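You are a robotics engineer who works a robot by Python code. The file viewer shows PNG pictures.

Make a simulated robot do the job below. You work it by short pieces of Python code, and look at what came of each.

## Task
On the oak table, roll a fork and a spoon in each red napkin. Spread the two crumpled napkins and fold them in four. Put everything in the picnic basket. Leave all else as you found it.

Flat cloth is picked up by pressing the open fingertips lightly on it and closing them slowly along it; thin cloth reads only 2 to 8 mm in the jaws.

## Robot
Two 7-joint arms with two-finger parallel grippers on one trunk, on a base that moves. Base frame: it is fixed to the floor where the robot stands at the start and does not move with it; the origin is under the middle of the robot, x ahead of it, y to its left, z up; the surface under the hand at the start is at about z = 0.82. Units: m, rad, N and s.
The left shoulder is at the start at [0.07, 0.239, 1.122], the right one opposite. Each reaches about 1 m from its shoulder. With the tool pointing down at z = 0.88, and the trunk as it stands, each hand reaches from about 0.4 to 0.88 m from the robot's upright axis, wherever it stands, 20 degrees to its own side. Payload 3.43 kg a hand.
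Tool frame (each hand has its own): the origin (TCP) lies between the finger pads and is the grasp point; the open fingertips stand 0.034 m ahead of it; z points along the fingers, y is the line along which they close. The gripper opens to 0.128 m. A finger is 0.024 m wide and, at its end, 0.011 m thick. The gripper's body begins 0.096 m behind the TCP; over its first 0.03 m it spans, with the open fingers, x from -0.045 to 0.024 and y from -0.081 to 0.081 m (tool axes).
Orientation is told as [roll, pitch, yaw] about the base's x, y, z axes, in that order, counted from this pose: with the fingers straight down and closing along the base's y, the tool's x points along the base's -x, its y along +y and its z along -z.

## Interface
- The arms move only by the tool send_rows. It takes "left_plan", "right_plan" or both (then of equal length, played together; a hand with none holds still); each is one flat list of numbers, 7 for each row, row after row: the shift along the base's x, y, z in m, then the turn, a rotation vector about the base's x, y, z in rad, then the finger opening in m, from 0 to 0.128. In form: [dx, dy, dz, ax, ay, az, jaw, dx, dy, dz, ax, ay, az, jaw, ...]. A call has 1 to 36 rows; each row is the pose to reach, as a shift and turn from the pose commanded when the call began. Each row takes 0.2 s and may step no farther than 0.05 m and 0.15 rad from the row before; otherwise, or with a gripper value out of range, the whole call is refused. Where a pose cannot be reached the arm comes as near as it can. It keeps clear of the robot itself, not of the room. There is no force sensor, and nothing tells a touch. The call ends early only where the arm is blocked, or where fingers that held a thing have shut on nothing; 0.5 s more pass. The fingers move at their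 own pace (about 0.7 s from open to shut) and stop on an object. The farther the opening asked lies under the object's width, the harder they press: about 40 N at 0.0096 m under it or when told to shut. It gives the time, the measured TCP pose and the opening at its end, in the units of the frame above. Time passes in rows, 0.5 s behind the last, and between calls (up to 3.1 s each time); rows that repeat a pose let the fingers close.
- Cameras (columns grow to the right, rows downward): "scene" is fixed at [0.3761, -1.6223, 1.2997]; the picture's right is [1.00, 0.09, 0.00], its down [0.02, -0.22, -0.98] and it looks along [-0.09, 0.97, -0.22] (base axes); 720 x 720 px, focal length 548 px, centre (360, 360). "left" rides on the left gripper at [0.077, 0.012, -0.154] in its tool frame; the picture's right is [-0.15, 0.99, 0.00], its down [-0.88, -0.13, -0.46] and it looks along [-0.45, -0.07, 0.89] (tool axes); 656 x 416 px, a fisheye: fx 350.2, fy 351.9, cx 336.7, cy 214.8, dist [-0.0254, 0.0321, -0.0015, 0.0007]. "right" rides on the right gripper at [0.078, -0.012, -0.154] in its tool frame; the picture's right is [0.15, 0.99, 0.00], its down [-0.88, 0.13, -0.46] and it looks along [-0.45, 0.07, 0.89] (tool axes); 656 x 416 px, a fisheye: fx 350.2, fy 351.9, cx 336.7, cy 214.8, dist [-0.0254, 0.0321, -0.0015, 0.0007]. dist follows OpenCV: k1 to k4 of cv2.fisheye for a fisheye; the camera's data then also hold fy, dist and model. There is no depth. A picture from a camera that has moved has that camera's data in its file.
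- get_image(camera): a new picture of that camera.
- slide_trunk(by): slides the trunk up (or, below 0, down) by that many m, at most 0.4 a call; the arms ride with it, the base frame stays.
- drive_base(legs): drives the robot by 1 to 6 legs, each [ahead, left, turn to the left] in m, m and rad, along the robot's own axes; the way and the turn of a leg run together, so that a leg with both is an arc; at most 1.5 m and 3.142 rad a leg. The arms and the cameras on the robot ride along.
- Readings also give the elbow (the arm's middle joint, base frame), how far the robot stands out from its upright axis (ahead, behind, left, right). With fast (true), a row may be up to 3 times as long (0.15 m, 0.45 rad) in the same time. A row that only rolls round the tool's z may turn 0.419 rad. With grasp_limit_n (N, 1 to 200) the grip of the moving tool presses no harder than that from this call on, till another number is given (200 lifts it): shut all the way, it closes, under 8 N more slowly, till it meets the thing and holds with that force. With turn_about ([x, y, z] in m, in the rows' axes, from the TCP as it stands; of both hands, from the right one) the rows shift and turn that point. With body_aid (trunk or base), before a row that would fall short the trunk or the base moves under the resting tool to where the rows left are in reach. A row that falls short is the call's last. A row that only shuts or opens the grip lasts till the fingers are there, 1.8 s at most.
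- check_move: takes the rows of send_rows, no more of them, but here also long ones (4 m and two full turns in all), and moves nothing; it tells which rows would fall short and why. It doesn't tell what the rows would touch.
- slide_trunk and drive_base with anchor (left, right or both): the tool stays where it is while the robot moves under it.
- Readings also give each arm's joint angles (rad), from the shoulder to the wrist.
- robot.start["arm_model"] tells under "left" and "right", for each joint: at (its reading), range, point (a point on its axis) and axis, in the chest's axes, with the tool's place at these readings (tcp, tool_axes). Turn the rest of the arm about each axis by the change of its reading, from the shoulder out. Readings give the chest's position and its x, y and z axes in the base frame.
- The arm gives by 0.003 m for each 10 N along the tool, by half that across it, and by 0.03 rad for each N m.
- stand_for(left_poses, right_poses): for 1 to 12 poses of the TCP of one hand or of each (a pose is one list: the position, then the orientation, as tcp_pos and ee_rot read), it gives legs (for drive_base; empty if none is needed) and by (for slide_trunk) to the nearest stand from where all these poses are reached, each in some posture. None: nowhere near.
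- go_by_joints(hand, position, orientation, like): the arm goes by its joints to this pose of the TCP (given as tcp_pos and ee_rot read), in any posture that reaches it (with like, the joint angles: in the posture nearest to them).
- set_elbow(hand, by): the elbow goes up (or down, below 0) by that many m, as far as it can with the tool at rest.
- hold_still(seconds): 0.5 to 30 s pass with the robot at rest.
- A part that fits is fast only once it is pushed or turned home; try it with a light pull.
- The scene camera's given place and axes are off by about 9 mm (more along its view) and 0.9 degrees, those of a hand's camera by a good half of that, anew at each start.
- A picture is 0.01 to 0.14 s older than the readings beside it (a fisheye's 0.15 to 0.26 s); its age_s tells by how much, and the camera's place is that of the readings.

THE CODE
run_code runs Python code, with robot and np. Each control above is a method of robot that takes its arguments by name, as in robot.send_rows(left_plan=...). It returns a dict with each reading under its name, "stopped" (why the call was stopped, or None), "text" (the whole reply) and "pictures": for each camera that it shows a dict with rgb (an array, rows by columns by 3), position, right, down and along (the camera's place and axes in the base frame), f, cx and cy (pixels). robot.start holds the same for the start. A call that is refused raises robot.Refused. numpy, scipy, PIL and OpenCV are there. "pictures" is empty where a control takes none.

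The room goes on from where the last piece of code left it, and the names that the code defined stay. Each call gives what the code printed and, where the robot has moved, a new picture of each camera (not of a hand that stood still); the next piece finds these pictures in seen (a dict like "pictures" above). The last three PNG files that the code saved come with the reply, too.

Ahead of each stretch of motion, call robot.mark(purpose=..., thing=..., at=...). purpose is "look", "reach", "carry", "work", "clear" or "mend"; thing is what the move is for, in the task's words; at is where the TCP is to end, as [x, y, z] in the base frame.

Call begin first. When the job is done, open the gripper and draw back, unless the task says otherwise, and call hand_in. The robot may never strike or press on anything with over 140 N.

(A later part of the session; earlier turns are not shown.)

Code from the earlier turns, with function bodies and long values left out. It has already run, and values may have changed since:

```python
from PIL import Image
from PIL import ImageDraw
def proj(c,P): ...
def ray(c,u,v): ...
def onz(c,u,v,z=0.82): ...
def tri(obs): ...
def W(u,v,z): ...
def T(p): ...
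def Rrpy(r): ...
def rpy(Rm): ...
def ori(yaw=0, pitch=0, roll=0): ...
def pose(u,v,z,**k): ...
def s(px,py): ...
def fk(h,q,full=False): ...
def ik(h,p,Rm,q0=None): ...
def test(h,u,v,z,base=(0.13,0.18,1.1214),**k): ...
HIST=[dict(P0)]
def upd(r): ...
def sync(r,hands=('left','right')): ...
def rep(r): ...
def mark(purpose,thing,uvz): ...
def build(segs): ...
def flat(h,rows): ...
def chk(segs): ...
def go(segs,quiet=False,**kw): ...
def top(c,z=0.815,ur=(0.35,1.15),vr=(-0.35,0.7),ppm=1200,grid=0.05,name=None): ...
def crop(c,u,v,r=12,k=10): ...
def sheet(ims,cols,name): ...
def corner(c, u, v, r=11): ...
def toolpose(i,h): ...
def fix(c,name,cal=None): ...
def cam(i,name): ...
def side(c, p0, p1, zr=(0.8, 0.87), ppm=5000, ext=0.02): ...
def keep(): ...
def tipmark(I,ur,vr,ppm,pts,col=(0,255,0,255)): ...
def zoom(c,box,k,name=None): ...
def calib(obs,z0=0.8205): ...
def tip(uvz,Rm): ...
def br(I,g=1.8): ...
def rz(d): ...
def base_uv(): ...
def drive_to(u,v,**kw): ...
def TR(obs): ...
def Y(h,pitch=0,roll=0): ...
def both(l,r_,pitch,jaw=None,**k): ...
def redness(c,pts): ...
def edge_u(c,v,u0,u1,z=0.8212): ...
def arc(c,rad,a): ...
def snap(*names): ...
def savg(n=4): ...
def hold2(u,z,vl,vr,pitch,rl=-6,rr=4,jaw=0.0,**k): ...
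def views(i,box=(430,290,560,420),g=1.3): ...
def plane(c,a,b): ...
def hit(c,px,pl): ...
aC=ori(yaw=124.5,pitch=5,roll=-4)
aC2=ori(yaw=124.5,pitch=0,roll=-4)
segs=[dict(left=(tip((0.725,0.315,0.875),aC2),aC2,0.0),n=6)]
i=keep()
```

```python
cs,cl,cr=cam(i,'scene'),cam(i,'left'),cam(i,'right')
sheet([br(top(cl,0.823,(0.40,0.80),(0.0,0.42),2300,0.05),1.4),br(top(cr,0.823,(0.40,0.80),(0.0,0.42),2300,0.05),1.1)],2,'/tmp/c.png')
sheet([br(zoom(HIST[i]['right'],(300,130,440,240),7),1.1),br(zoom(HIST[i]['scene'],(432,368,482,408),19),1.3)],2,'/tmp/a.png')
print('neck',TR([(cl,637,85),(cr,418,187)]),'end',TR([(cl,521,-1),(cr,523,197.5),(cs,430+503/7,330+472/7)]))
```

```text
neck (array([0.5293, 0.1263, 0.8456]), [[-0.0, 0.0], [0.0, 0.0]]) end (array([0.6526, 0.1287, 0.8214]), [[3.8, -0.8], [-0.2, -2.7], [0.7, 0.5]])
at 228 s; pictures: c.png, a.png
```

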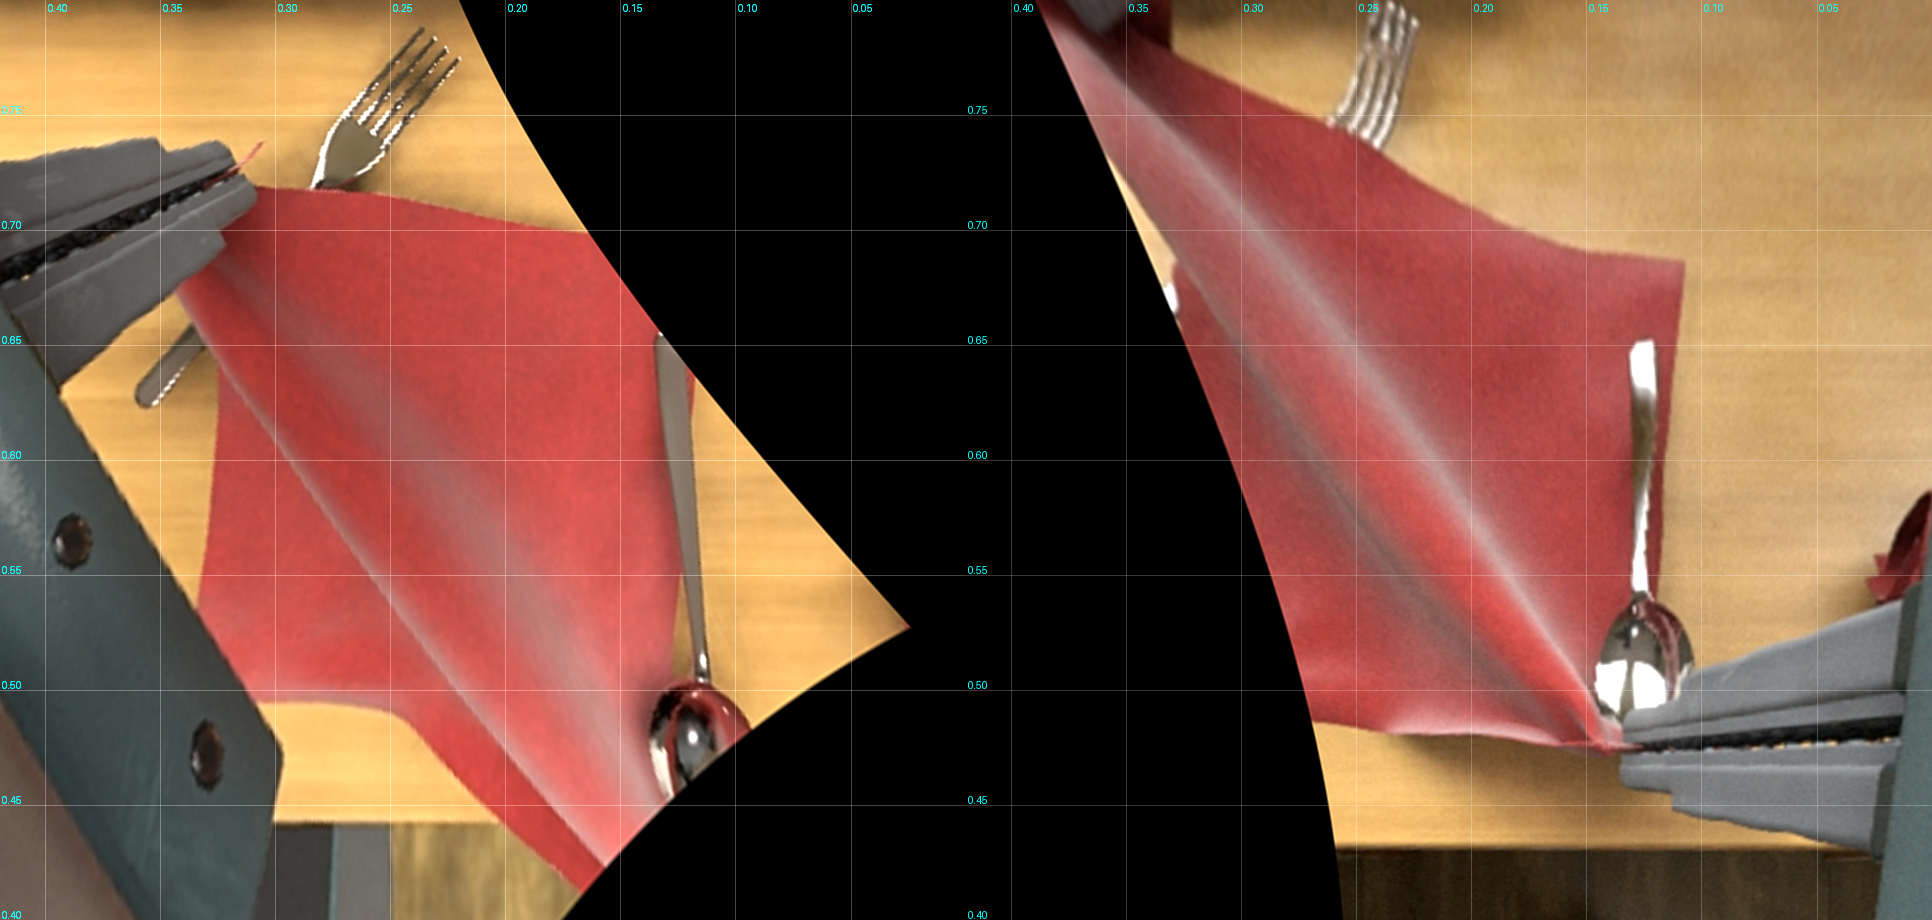

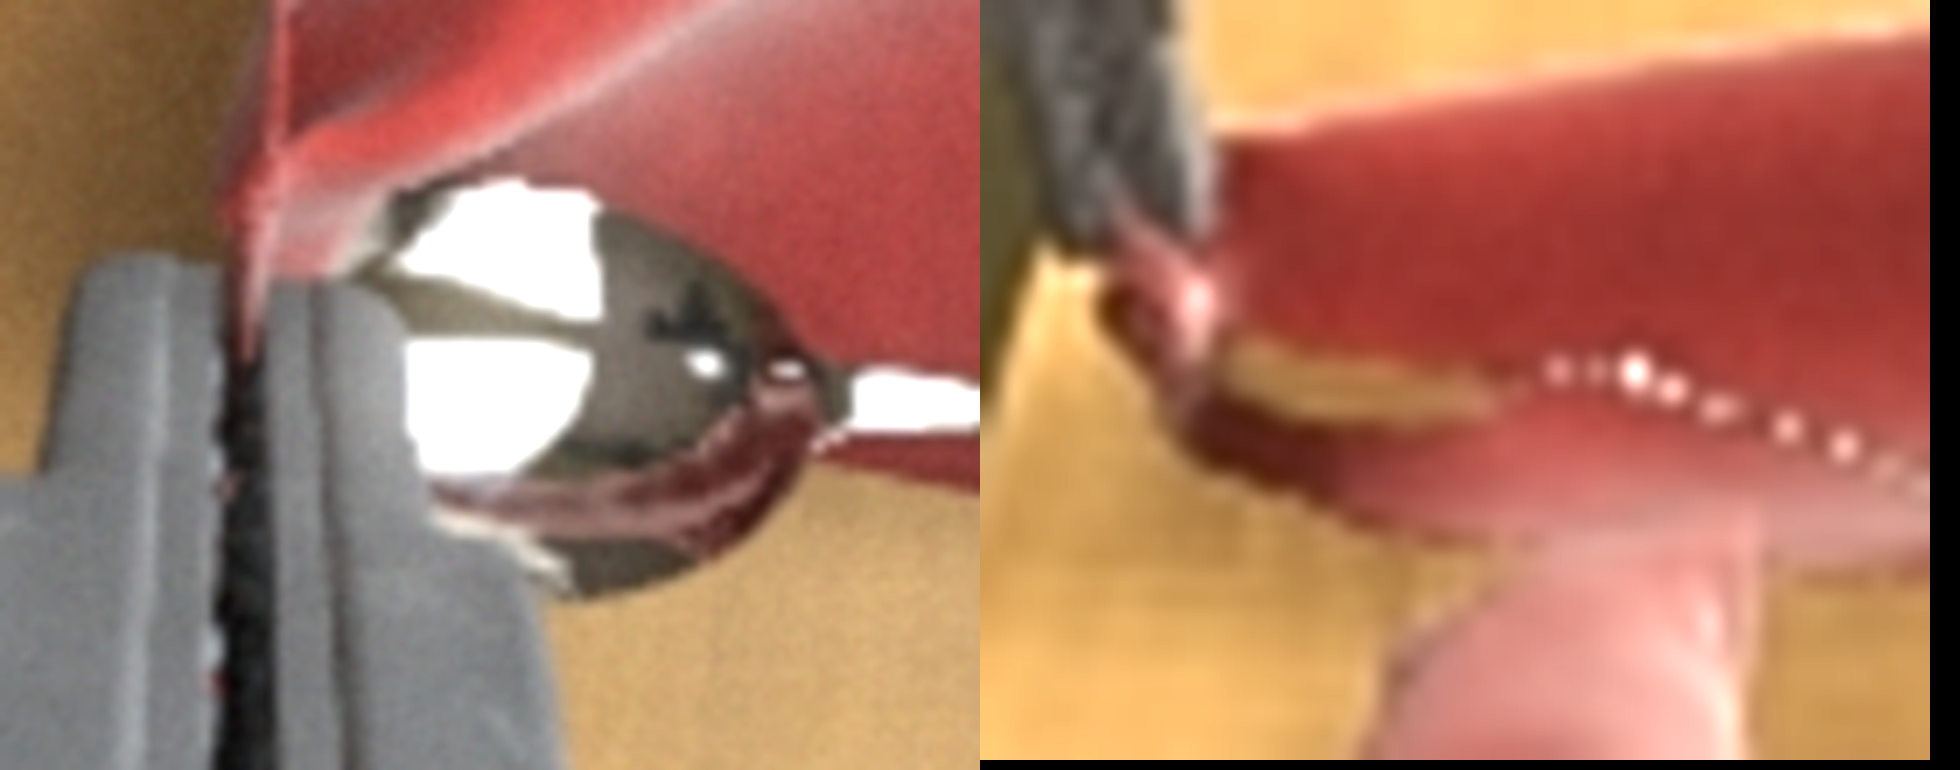

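```python
ims=[]
for k in range(0,12):
    for nm in ('left',):
        if nm in HIST[k]:
            I=br(top(cam(k,nm),0.822,(0.40,0.82),(0.25,0.67),1100,0.05),1.3); ImageDraw.Draw(I).text((200,440),f'{k} {nm}',fill=(255,255,0)); ims.append(I)
sheet(ims,4,'/tmp/a.png')
```

```text
at 228 s; pictures: a.png
```

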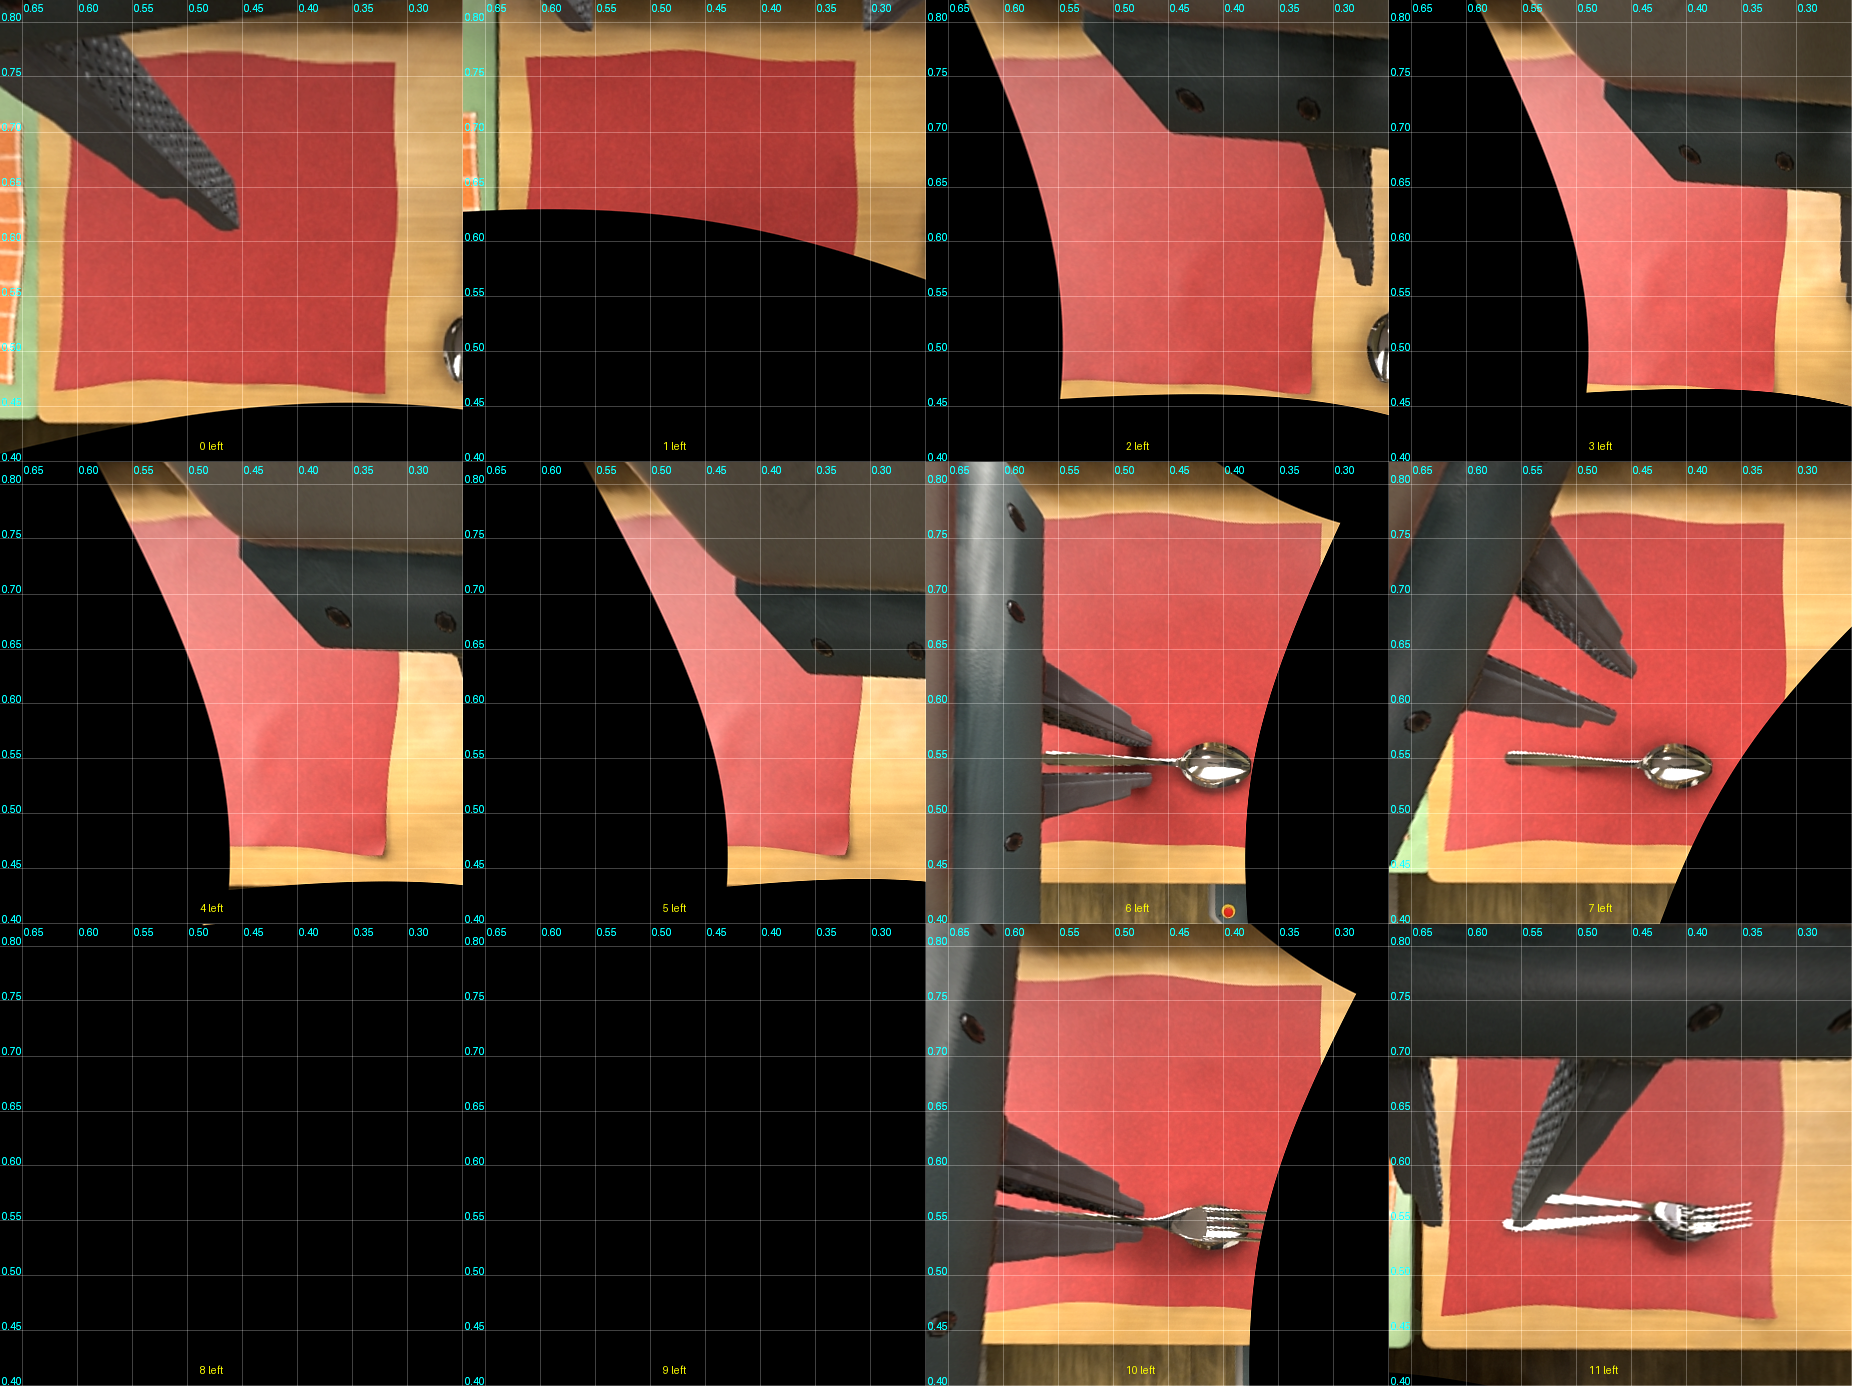

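```python
ims=[]
for k in range(38,len(HIST)):
    pass
print(len(HIST))
def around(k,nm,uvz,half=45,z=6,g=1.4):
    c=cam(k,nm); p=proj(c,W(*uvz)); x,y=int(p[0]),int(p[1])
    I=br(zoom(HIST[k][nm],(x-half,y-half,x+half,y+half),z),g); ImageDraw.Draw(I).text((4,4),f'{k} {nm}',fill=(0,255,255)); return I
n=len(HIST)
ims=[around(n-1,'right',(0.67,0.12,0.822)),around(n-2,'right',(0.64,0.10,0.822)),around(n-2,'left',(0.62,0.11,0.822)),around(n-3,'left',(0.62,0.11,0.822)),
     around(n-5,'left',(0.65,0.11,0.822)),around(n-5,'left',(0.53,0.12,0.84)),around(n-4,'left',(0.49,0.12,0.85)),around(n-1,'scene',(0.66,0.11,0.822),half=22,z=12.2)]
sheet(ims,4,'/tmp/a.png')
```

```text
51
at 228 s; pictures: none, as the robot has not moved
```

View /tmp/a.png

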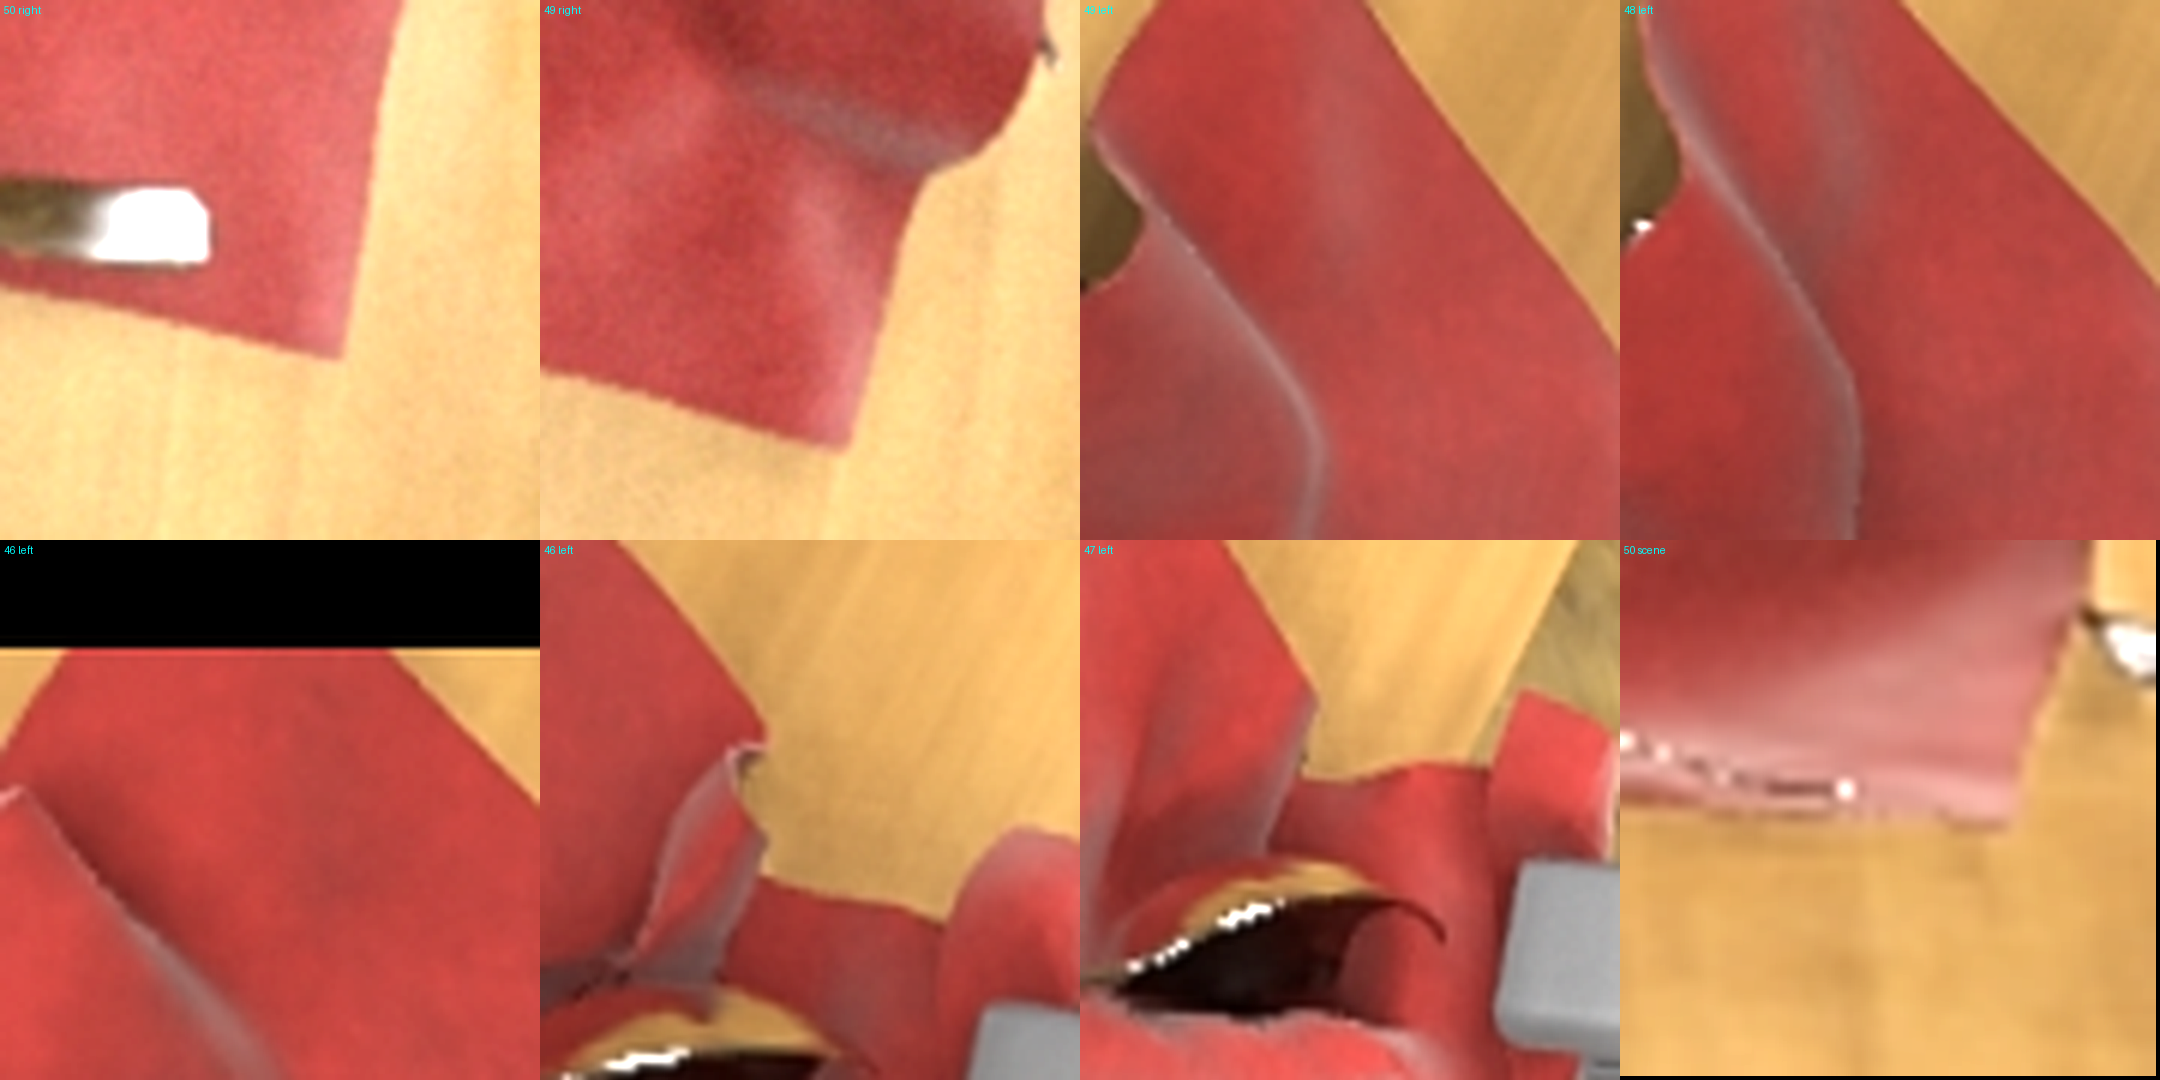

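```python
aR3=Y('right',-16,30)
segs=[dict(right=(tip((0.468,0.117,0.838),aR3),aR3,0.0),n=4),
      dict(right=(None,None,0.014),n=3),
      dict(right=(tip((0.452,0.092,0.842),aR3),aR3,0.016),n=3),
      dict(right=(tip((0.46,0.085,0.89),aR3),ori(yaw=-80,pitch=-10,roll=20),0.02),n=2),
      dict(right=((0.575,0.125,0.95),ori(yaw=0),0.03),n=8)]
chk(segs)
```

```text
24 rows: every row is in reach
at 228 s; pictures: scene
```

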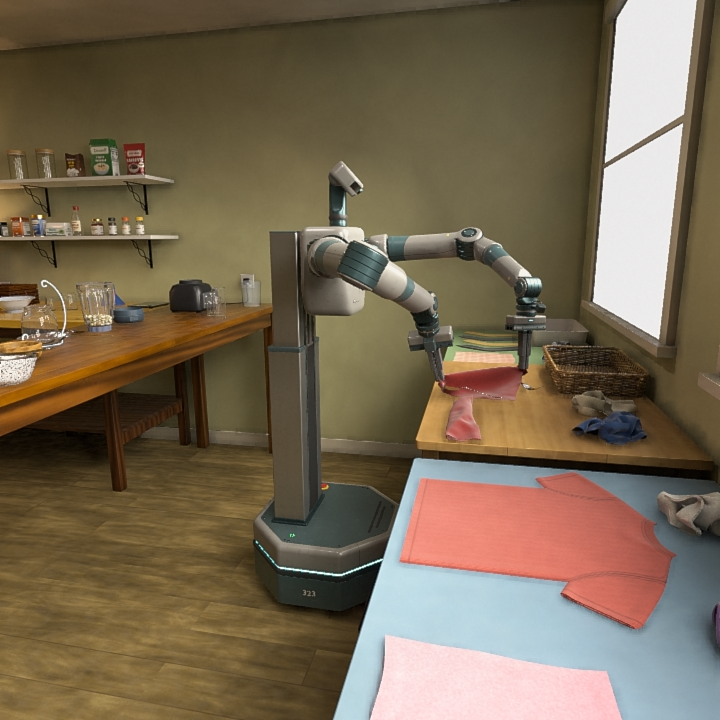

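```python
segs[0]=dict(right=(tip((0.472,0.119,0.838),aR3),aR3,0.0),n=4)
mark('mend','red napkin',tip((0.472,0.119,0.838),aR3))
r=go(segs[:3],quiet=True)
mark('reach','spoon',(0.575,0.125,0.855))
r=go(segs[3:])
snap('left','right','scene'); i=keep()
cs,cl,cr=cam(i,'scene'),cam(i,'left'),cam(i,'right')
sheet([br(top(cl,0.823,(0.40,0.80),(0.0,0.42),2300,0.05),1.4),br(top(cr,0.823,(0.40,0.80),(0.0,0.42),2300,0.05),1.2)],2,'/tmp/b.png')
br(zoom(HIST[i]['scene'],(430,350,550,410),10),1.3).save('/tmp/e.png')
```

```text
t 235.4 stopped: None
left uvz [0.7259 0.3151 0.9091] err mm [ 0.9 -2.3  0.2] rot err [-0.001 -0.    -0.002] jaw 0.0023 q [ 1.7   0.02 -2.15  1.14 -1.14  1.06 -0.  ]
right uvz [0.5754 0.1239 0.9501] err mm [ 0.4 -1.1  0.1] rot err [-0.    -0.002 -0.002] jaw 0.0287 q [ 1.85  0.73 -2.12  2.   -1.53  1.16 -1.93]
at 235 s; pictures: scene, right, b.png, e.png
```

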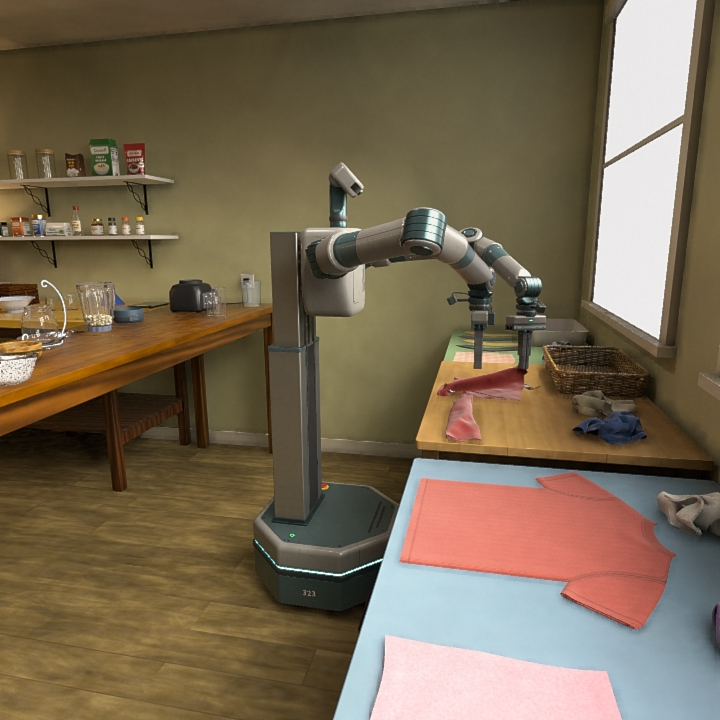

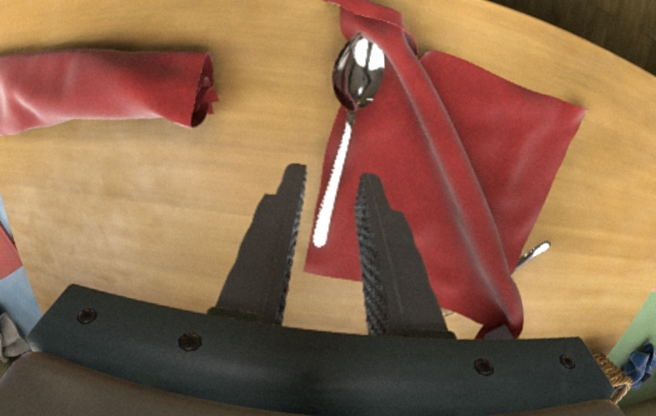

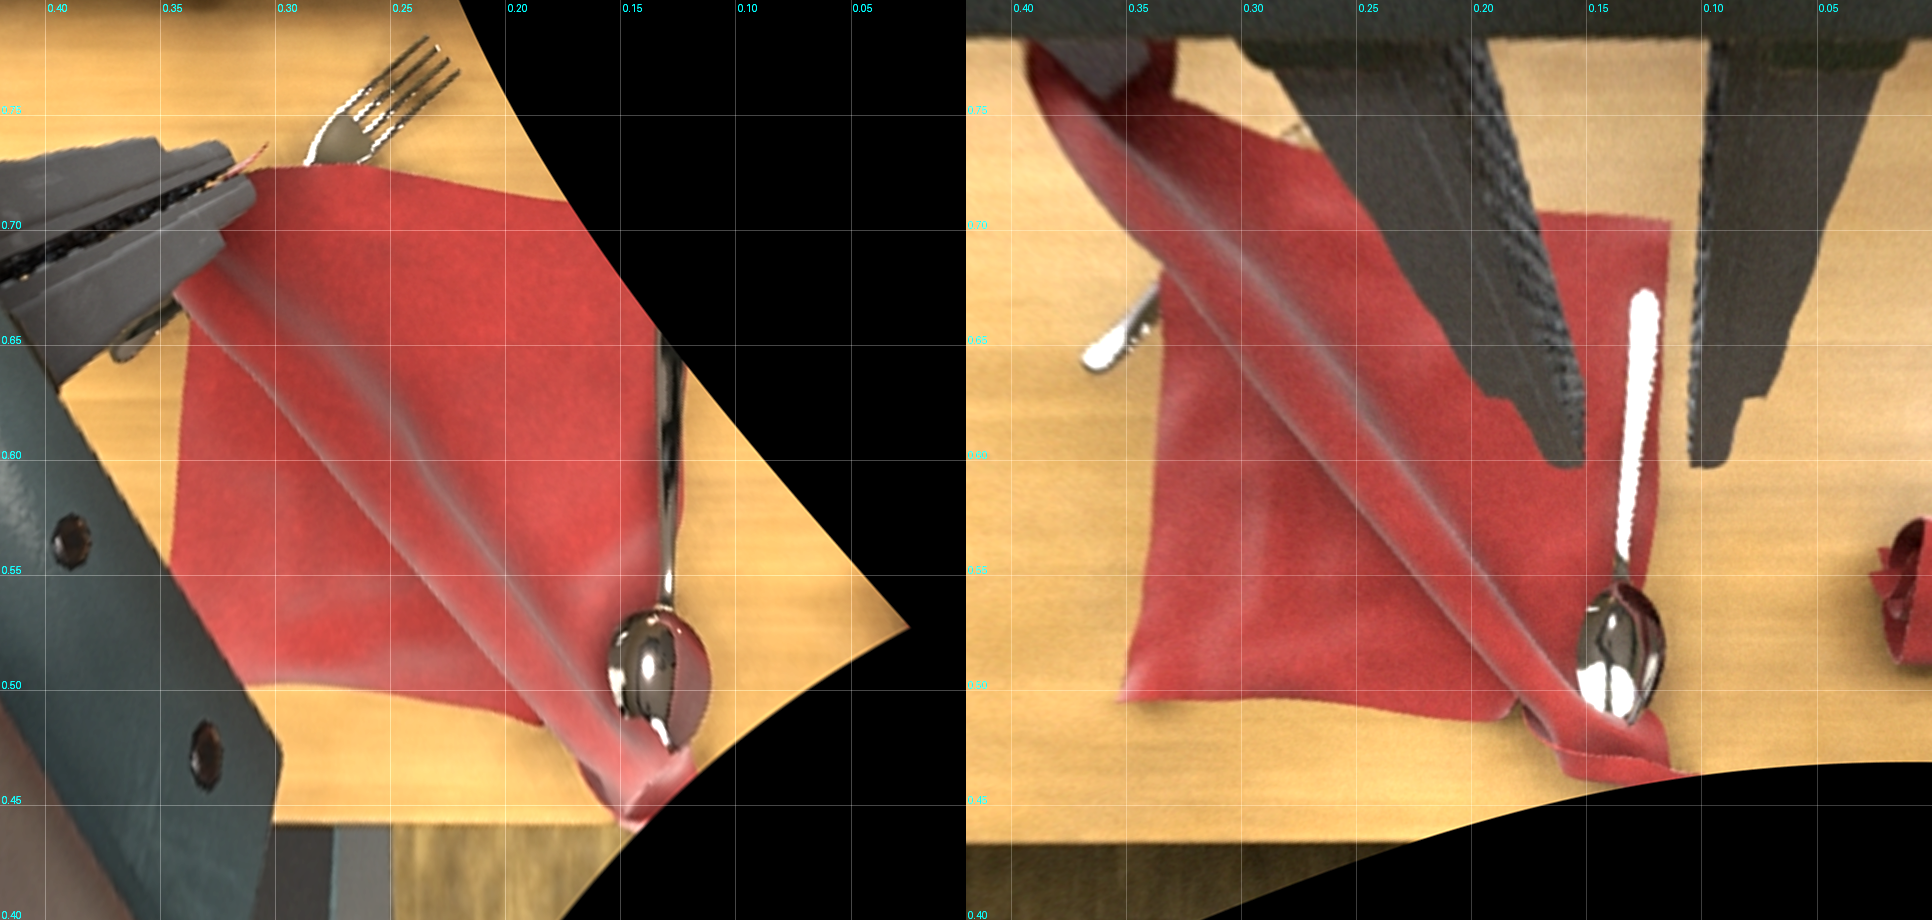

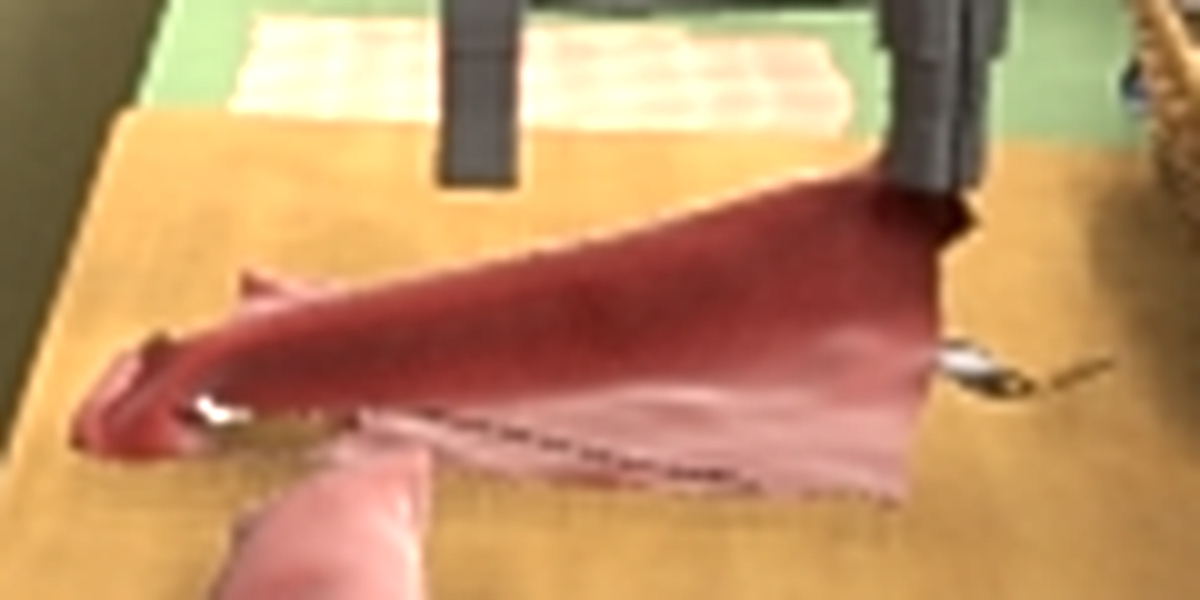

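```python
aS=ori(yaw=-4)
mark('reach','spoon',(0.590,0.1315,0.8565))
r=go([dict(right=((0.590,0.1315,0.885),aS,0.022),n=2),dict(right=((0.590,0.1315,0.8565),aS,0.019),n=3)],quiet=True)
r=go([dict(right=(None,None,0.016),n=1),dict(right=(None,None,0.0),n=5),dict(right=(None,None,0.0),n=2)],grasp_limit_n=7)
if 0.003<r['right_grip_width']<0.014:
    mark('carry','spoon',(0.605,0.13,0.905))
    r=go([dict(right=((0.605,0.130,0.905),aS,0.0),n=5)])
snap('left','right','scene'); i=keep()
sheet([br(Image.fromarray(HIST[i]['left']['rgb']),1.4).resize((984,624)),br(Image.fromarray(HIST[i]['right']['rgb']),1.3).resize((984,624))],2,'/tmp/a.png')
br(zoom(HIST[i]['scene'],(430,350,550,410),10),1.3).save('/tmp/e.png')
```

```text
t 238.9 stopped: None
left uvz [0.726  0.3152 0.9089] err mm [ 1.  -2.2 -0. ] rot err [-0.001 -0.    -0.002] jaw 0.0023 q [ 1.7   0.02 -2.15  1.14 -1.14  1.06 -0.  ]
right uvz [0.5903 0.1305 0.8563] err mm [ 0.3 -1.  -0.2] rot err [0.002 0.002 0.003] jaw 0.0076 q [ 1.68  0.66 -2.16  1.88 -1.66  1.05 -1.86]
t 240.4 stopped: None
left uvz [0.726  0.3153 0.9089] err mm [ 1.  -2.1 -0. ] rot err [-0.001 -0.    -0.002] jaw 0.0023 q [ 1.7   0.02 -2.15  1.14 -1.14  1.06 -0.  ]
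right uvz [0.6054 0.1294 0.9049] err mm [ 0.4 -0.6 -0.1] rot err [ 0.003 -0.     0.005] jaw 0.0076 q [ 1.74  0.68 -2.11  1.87 -1.57  1.12 -1.92]
at 241 s; pictures: scene, right, a.png, e.png
```

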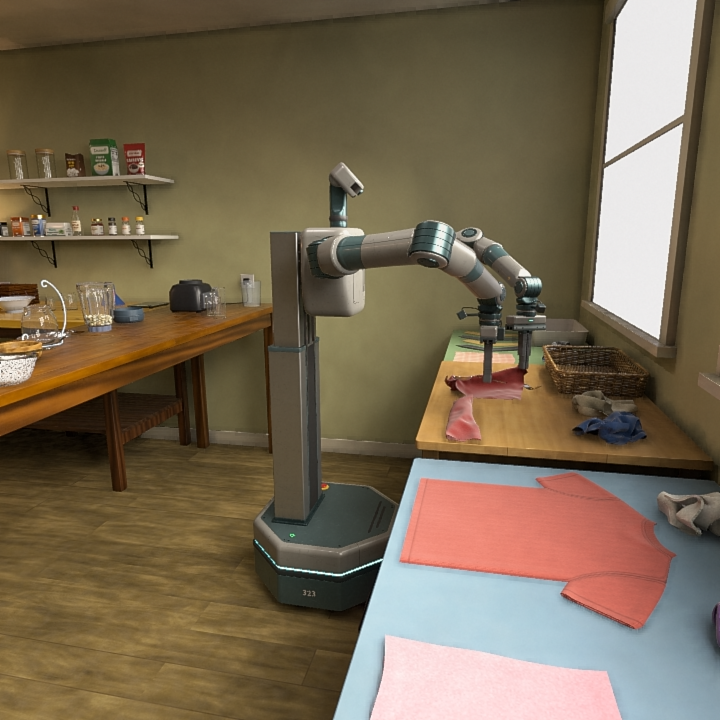

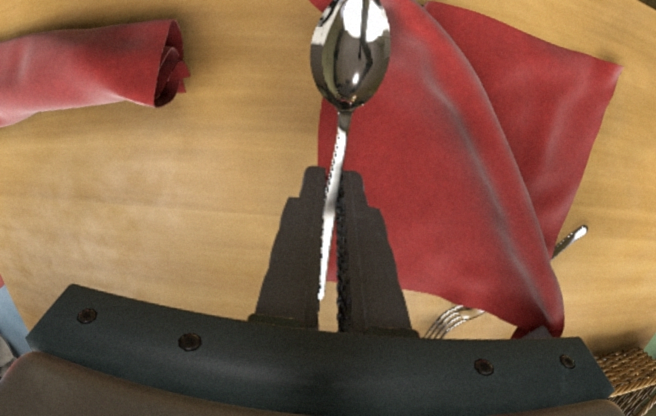

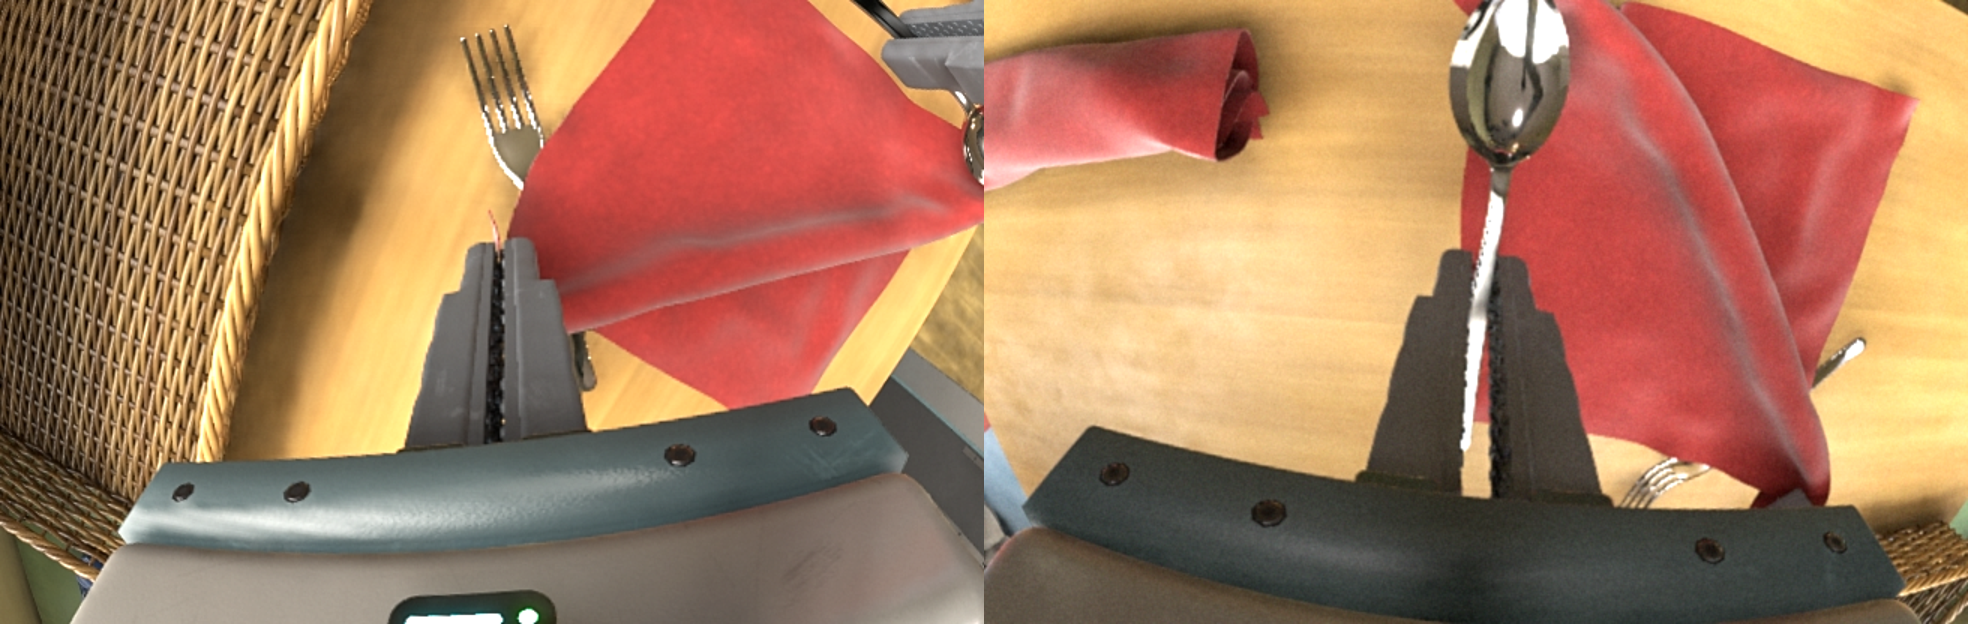

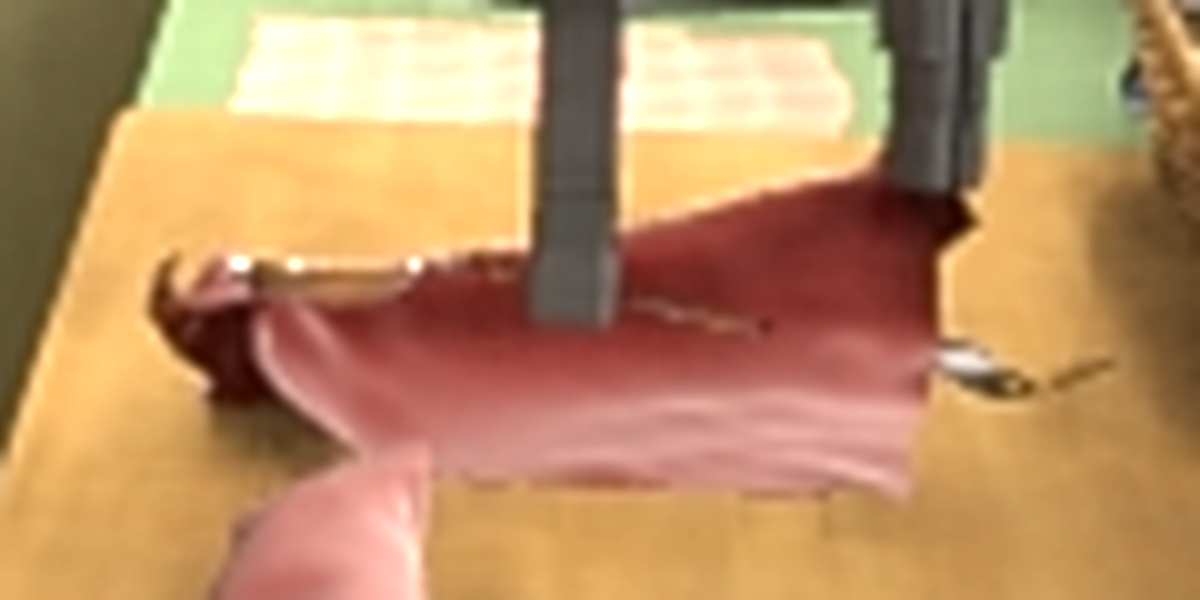

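```python
def spoon_pose(S,yaw,z):
    a=np.radians(yaw); return ((S[0]+0.103*np.cos(a),S[1]+0.103*np.sin(a),z),ori(yaw=yaw),0.0)
aL=ori(yaw=124.5,pitch=0,roll=-4)
segs=[]
for k in range(1,8):
    f=k/7
    S_=np.array([0.502,0.137])*(1-f)+np.array([0.565,0.125])*f
    Cp=np.array([0.725,0.315,0.875])*(1-f)+np.array([0.675,0.395,0.885])*f
    segs.append(dict(right=spoon_pose(S_,-4-108*f,0.905+0.02*min(1,2*f)),left=(tip(Cp,aL),aL,0.0),n=2))
pull=[dict(right=spoon_pose((0.556,0.103),-112,0.925),left=(tip((0.685,0.42,0.885),aL),aL,0.0),n=7)]
chk(segs+pull)
mark('mend','spoon',pull[0]['right'][0])
r=go(segs+pull,grasp_limit_n=14)
snap('left','right','scene'); i=keep()
sheet([br(Image.fromarray(HIST[i]['left']['rgb']),1.4).resize((984,624)),br(Image.fromarray(HIST[i]['right']['rgb']),1.3).resize((984,624))],2,'/tmp/a.png')
br(zoom(HIST[i]['scene'],(430,350,550,410),10),1.3).save('/tmp/e.png')
```

```text
21 rows: every row is in reach
t 248.9 stopped: None
left uvz [0.6855 0.4182 0.9191] err mm [ 0.5 -4.2  0.2] rot err [-0.01   0.005  0.002] jaw 0.0023 q [ 1.8   0.26 -2.22  1.49 -1.2   0.95  0.07]
right uvz [0.5185 0.0085 0.9253] err mm [1.1 1.  0.3] rot err [ 0.004 -0.004  0.005] jaw 0.0076 q [ 1.8   1.06 -2.11  2.13 -1.67  1.22 -0.14]
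at 249 s; pictures: scene, right, left, a.png, e.png
```

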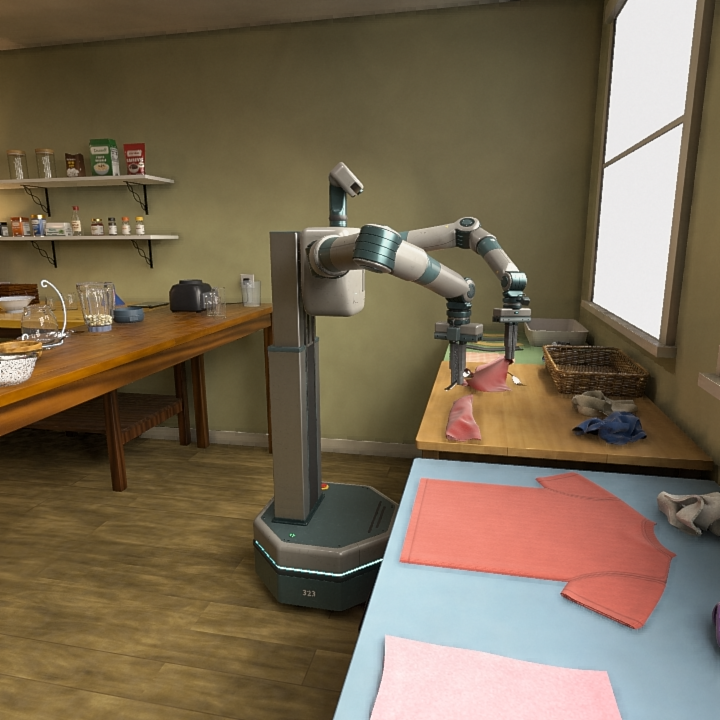

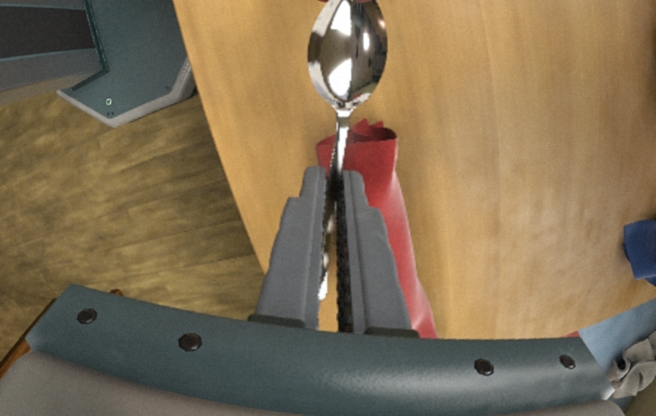

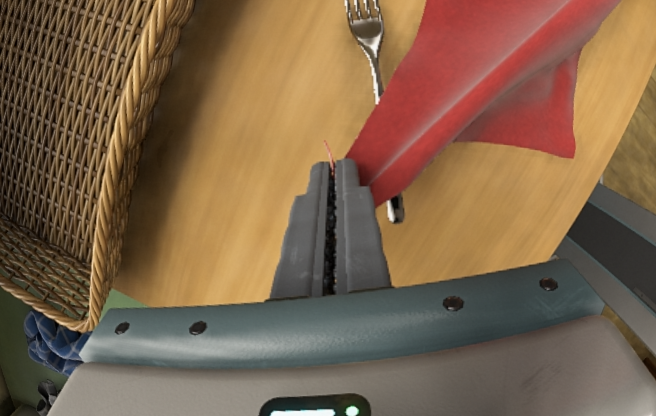

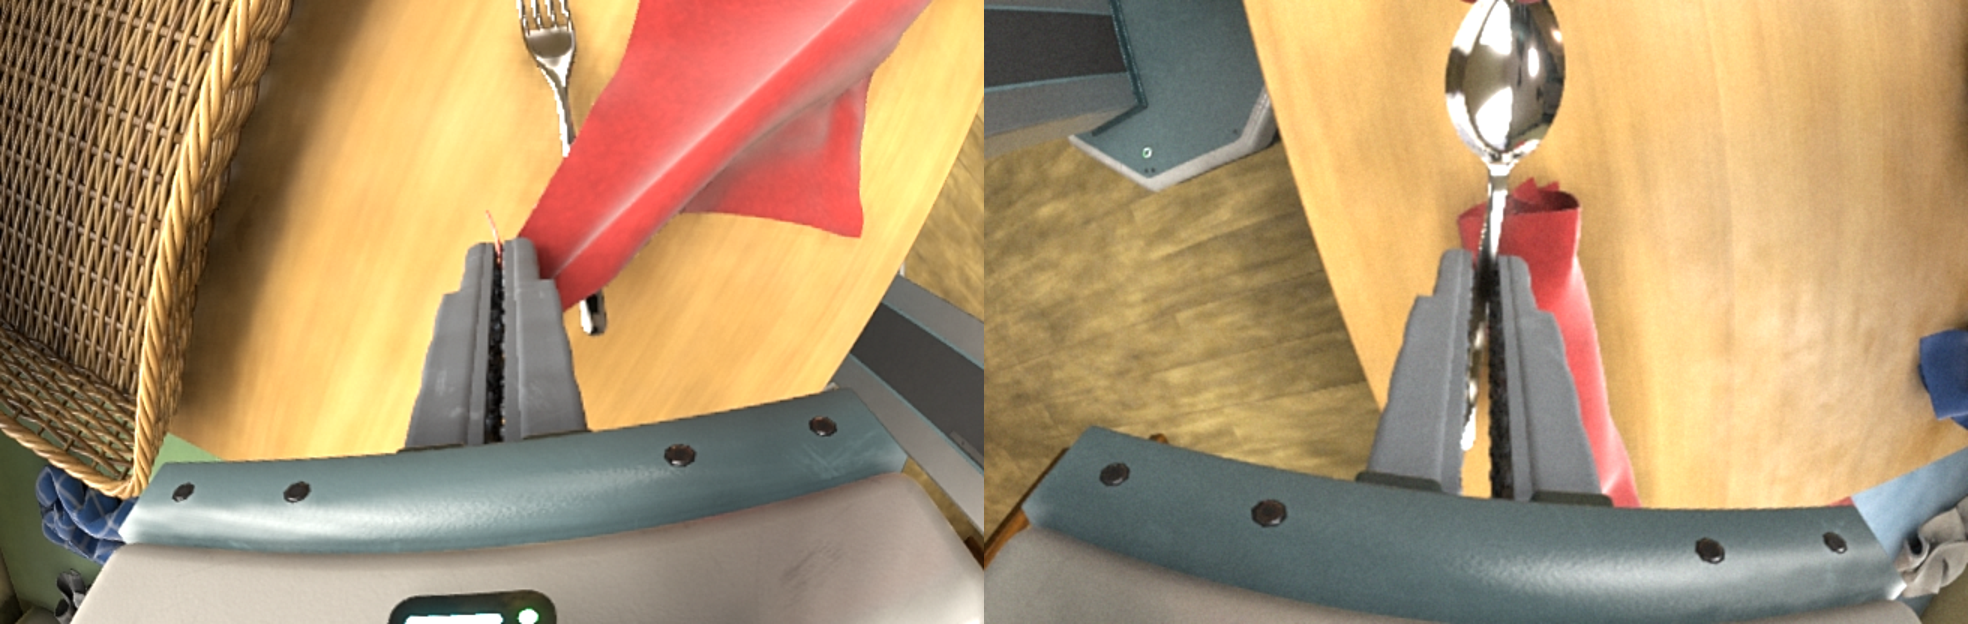

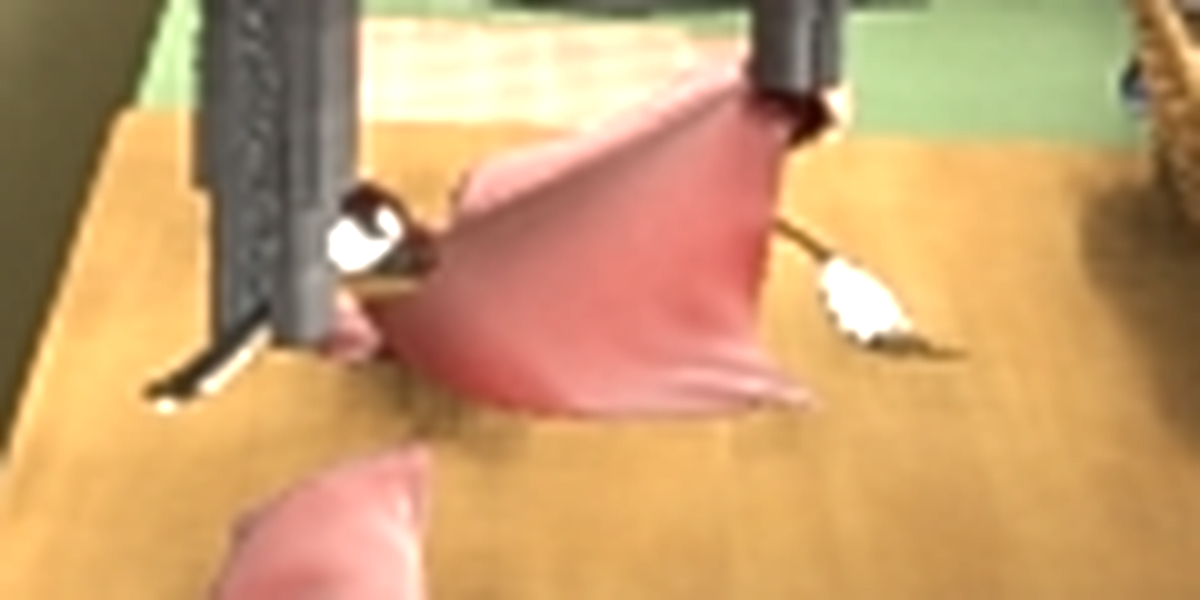

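```python
pull=[dict(right=spoon_pose((0.550,0.088),-112,0.925),left=(tip((0.691,0.435,0.885),aL),aL,0.0),n=6)]
mark('mend','spoon',pull[0]['right'][0])
r=go(pull)
snap('left','right','scene'); i=keep()
def v3(i,box=(430,350,550,410)):
    sheet([br(Image.fromarray(HIST[i]['left']['rgb']),1.4).resize((984,624)),br(Image.fromarray(HIST[i]['right']['rgb']),1.3).resize((984,624))],2,'/tmp/a.png')
    br(zoom(HIST[i]['scene'],box,1200/(box[2]-box[0])),1.3).save('/tmp/e.png')
v3(i)
```

```text
STOPPED clock: 250.5
left_tcp_pos: [0.742, 0.3439, 0.9187]
left_ee_rot: [0.037, 0.058, 2.046]
left_grip_width: 0.0023
left_joint angles: [1.778, 0.304, -2.18, 1.482, -1.255, 0.997, 0.054]
left_elbow: [0.594, 0.624, 1.314]
right_tcp_pos: [0.5068, -0.0729, 0.9251]
right_ee_rot: [-0.002, -0.003, -2.077]
right_grip_width: 0.0
right_joint angles: [1.824, 1.1, -2.147, 2.131, -1.665, 1.216, -0.175]
right_elbow: [0.279, -0.294, 1.284]
left joints allow a turn about the tool's z of: [2.967, -3.142]
right joints allow a turn about the tool's z of: [3.142, -2.793]
trunk travel left (down, up): [-0.727, 0.213]
robot x, y, heading: [0.0721, 0.3482, -0.129]
stands out: [0.73, 0.3, 0.43, 0.69]
chest position: [0.0775, 0.3438, 1.2461]
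chest axes: [[0.9918, -0.1274, -0.0042], [0.1274, 0.9918, 0.0012], [0.004, -0.0017, 1.0]]
stopped in row 6 (right hand): the held thing left the tool; the commanded pose is now the measured one
t 250.5 stopped: stopped in row 6 (right hand): the held thing left the tool; the commanded pose is now the measured one
left uvz [0.6923 0.4354 0.9187] err mm [ 1.3 -2.  -0.2] rot err [ 0.001 -0.002 -0.001] jaw 0.0023 q [ 1.78  0.3  -2.18  1.48 -1.25  1.    0.05]
right uvz [ 0.512  -0.0079  0.9251] err mm [ 0.5 -0.4  0.1] rot err [-0.002  0.003  0.005] jaw 0.0 q [ 1.82  1.1  -2.15  2.13 -1.66  1.22 -0.18]
at 251 s; pictures: scene, right, left, a.png, e.png
```

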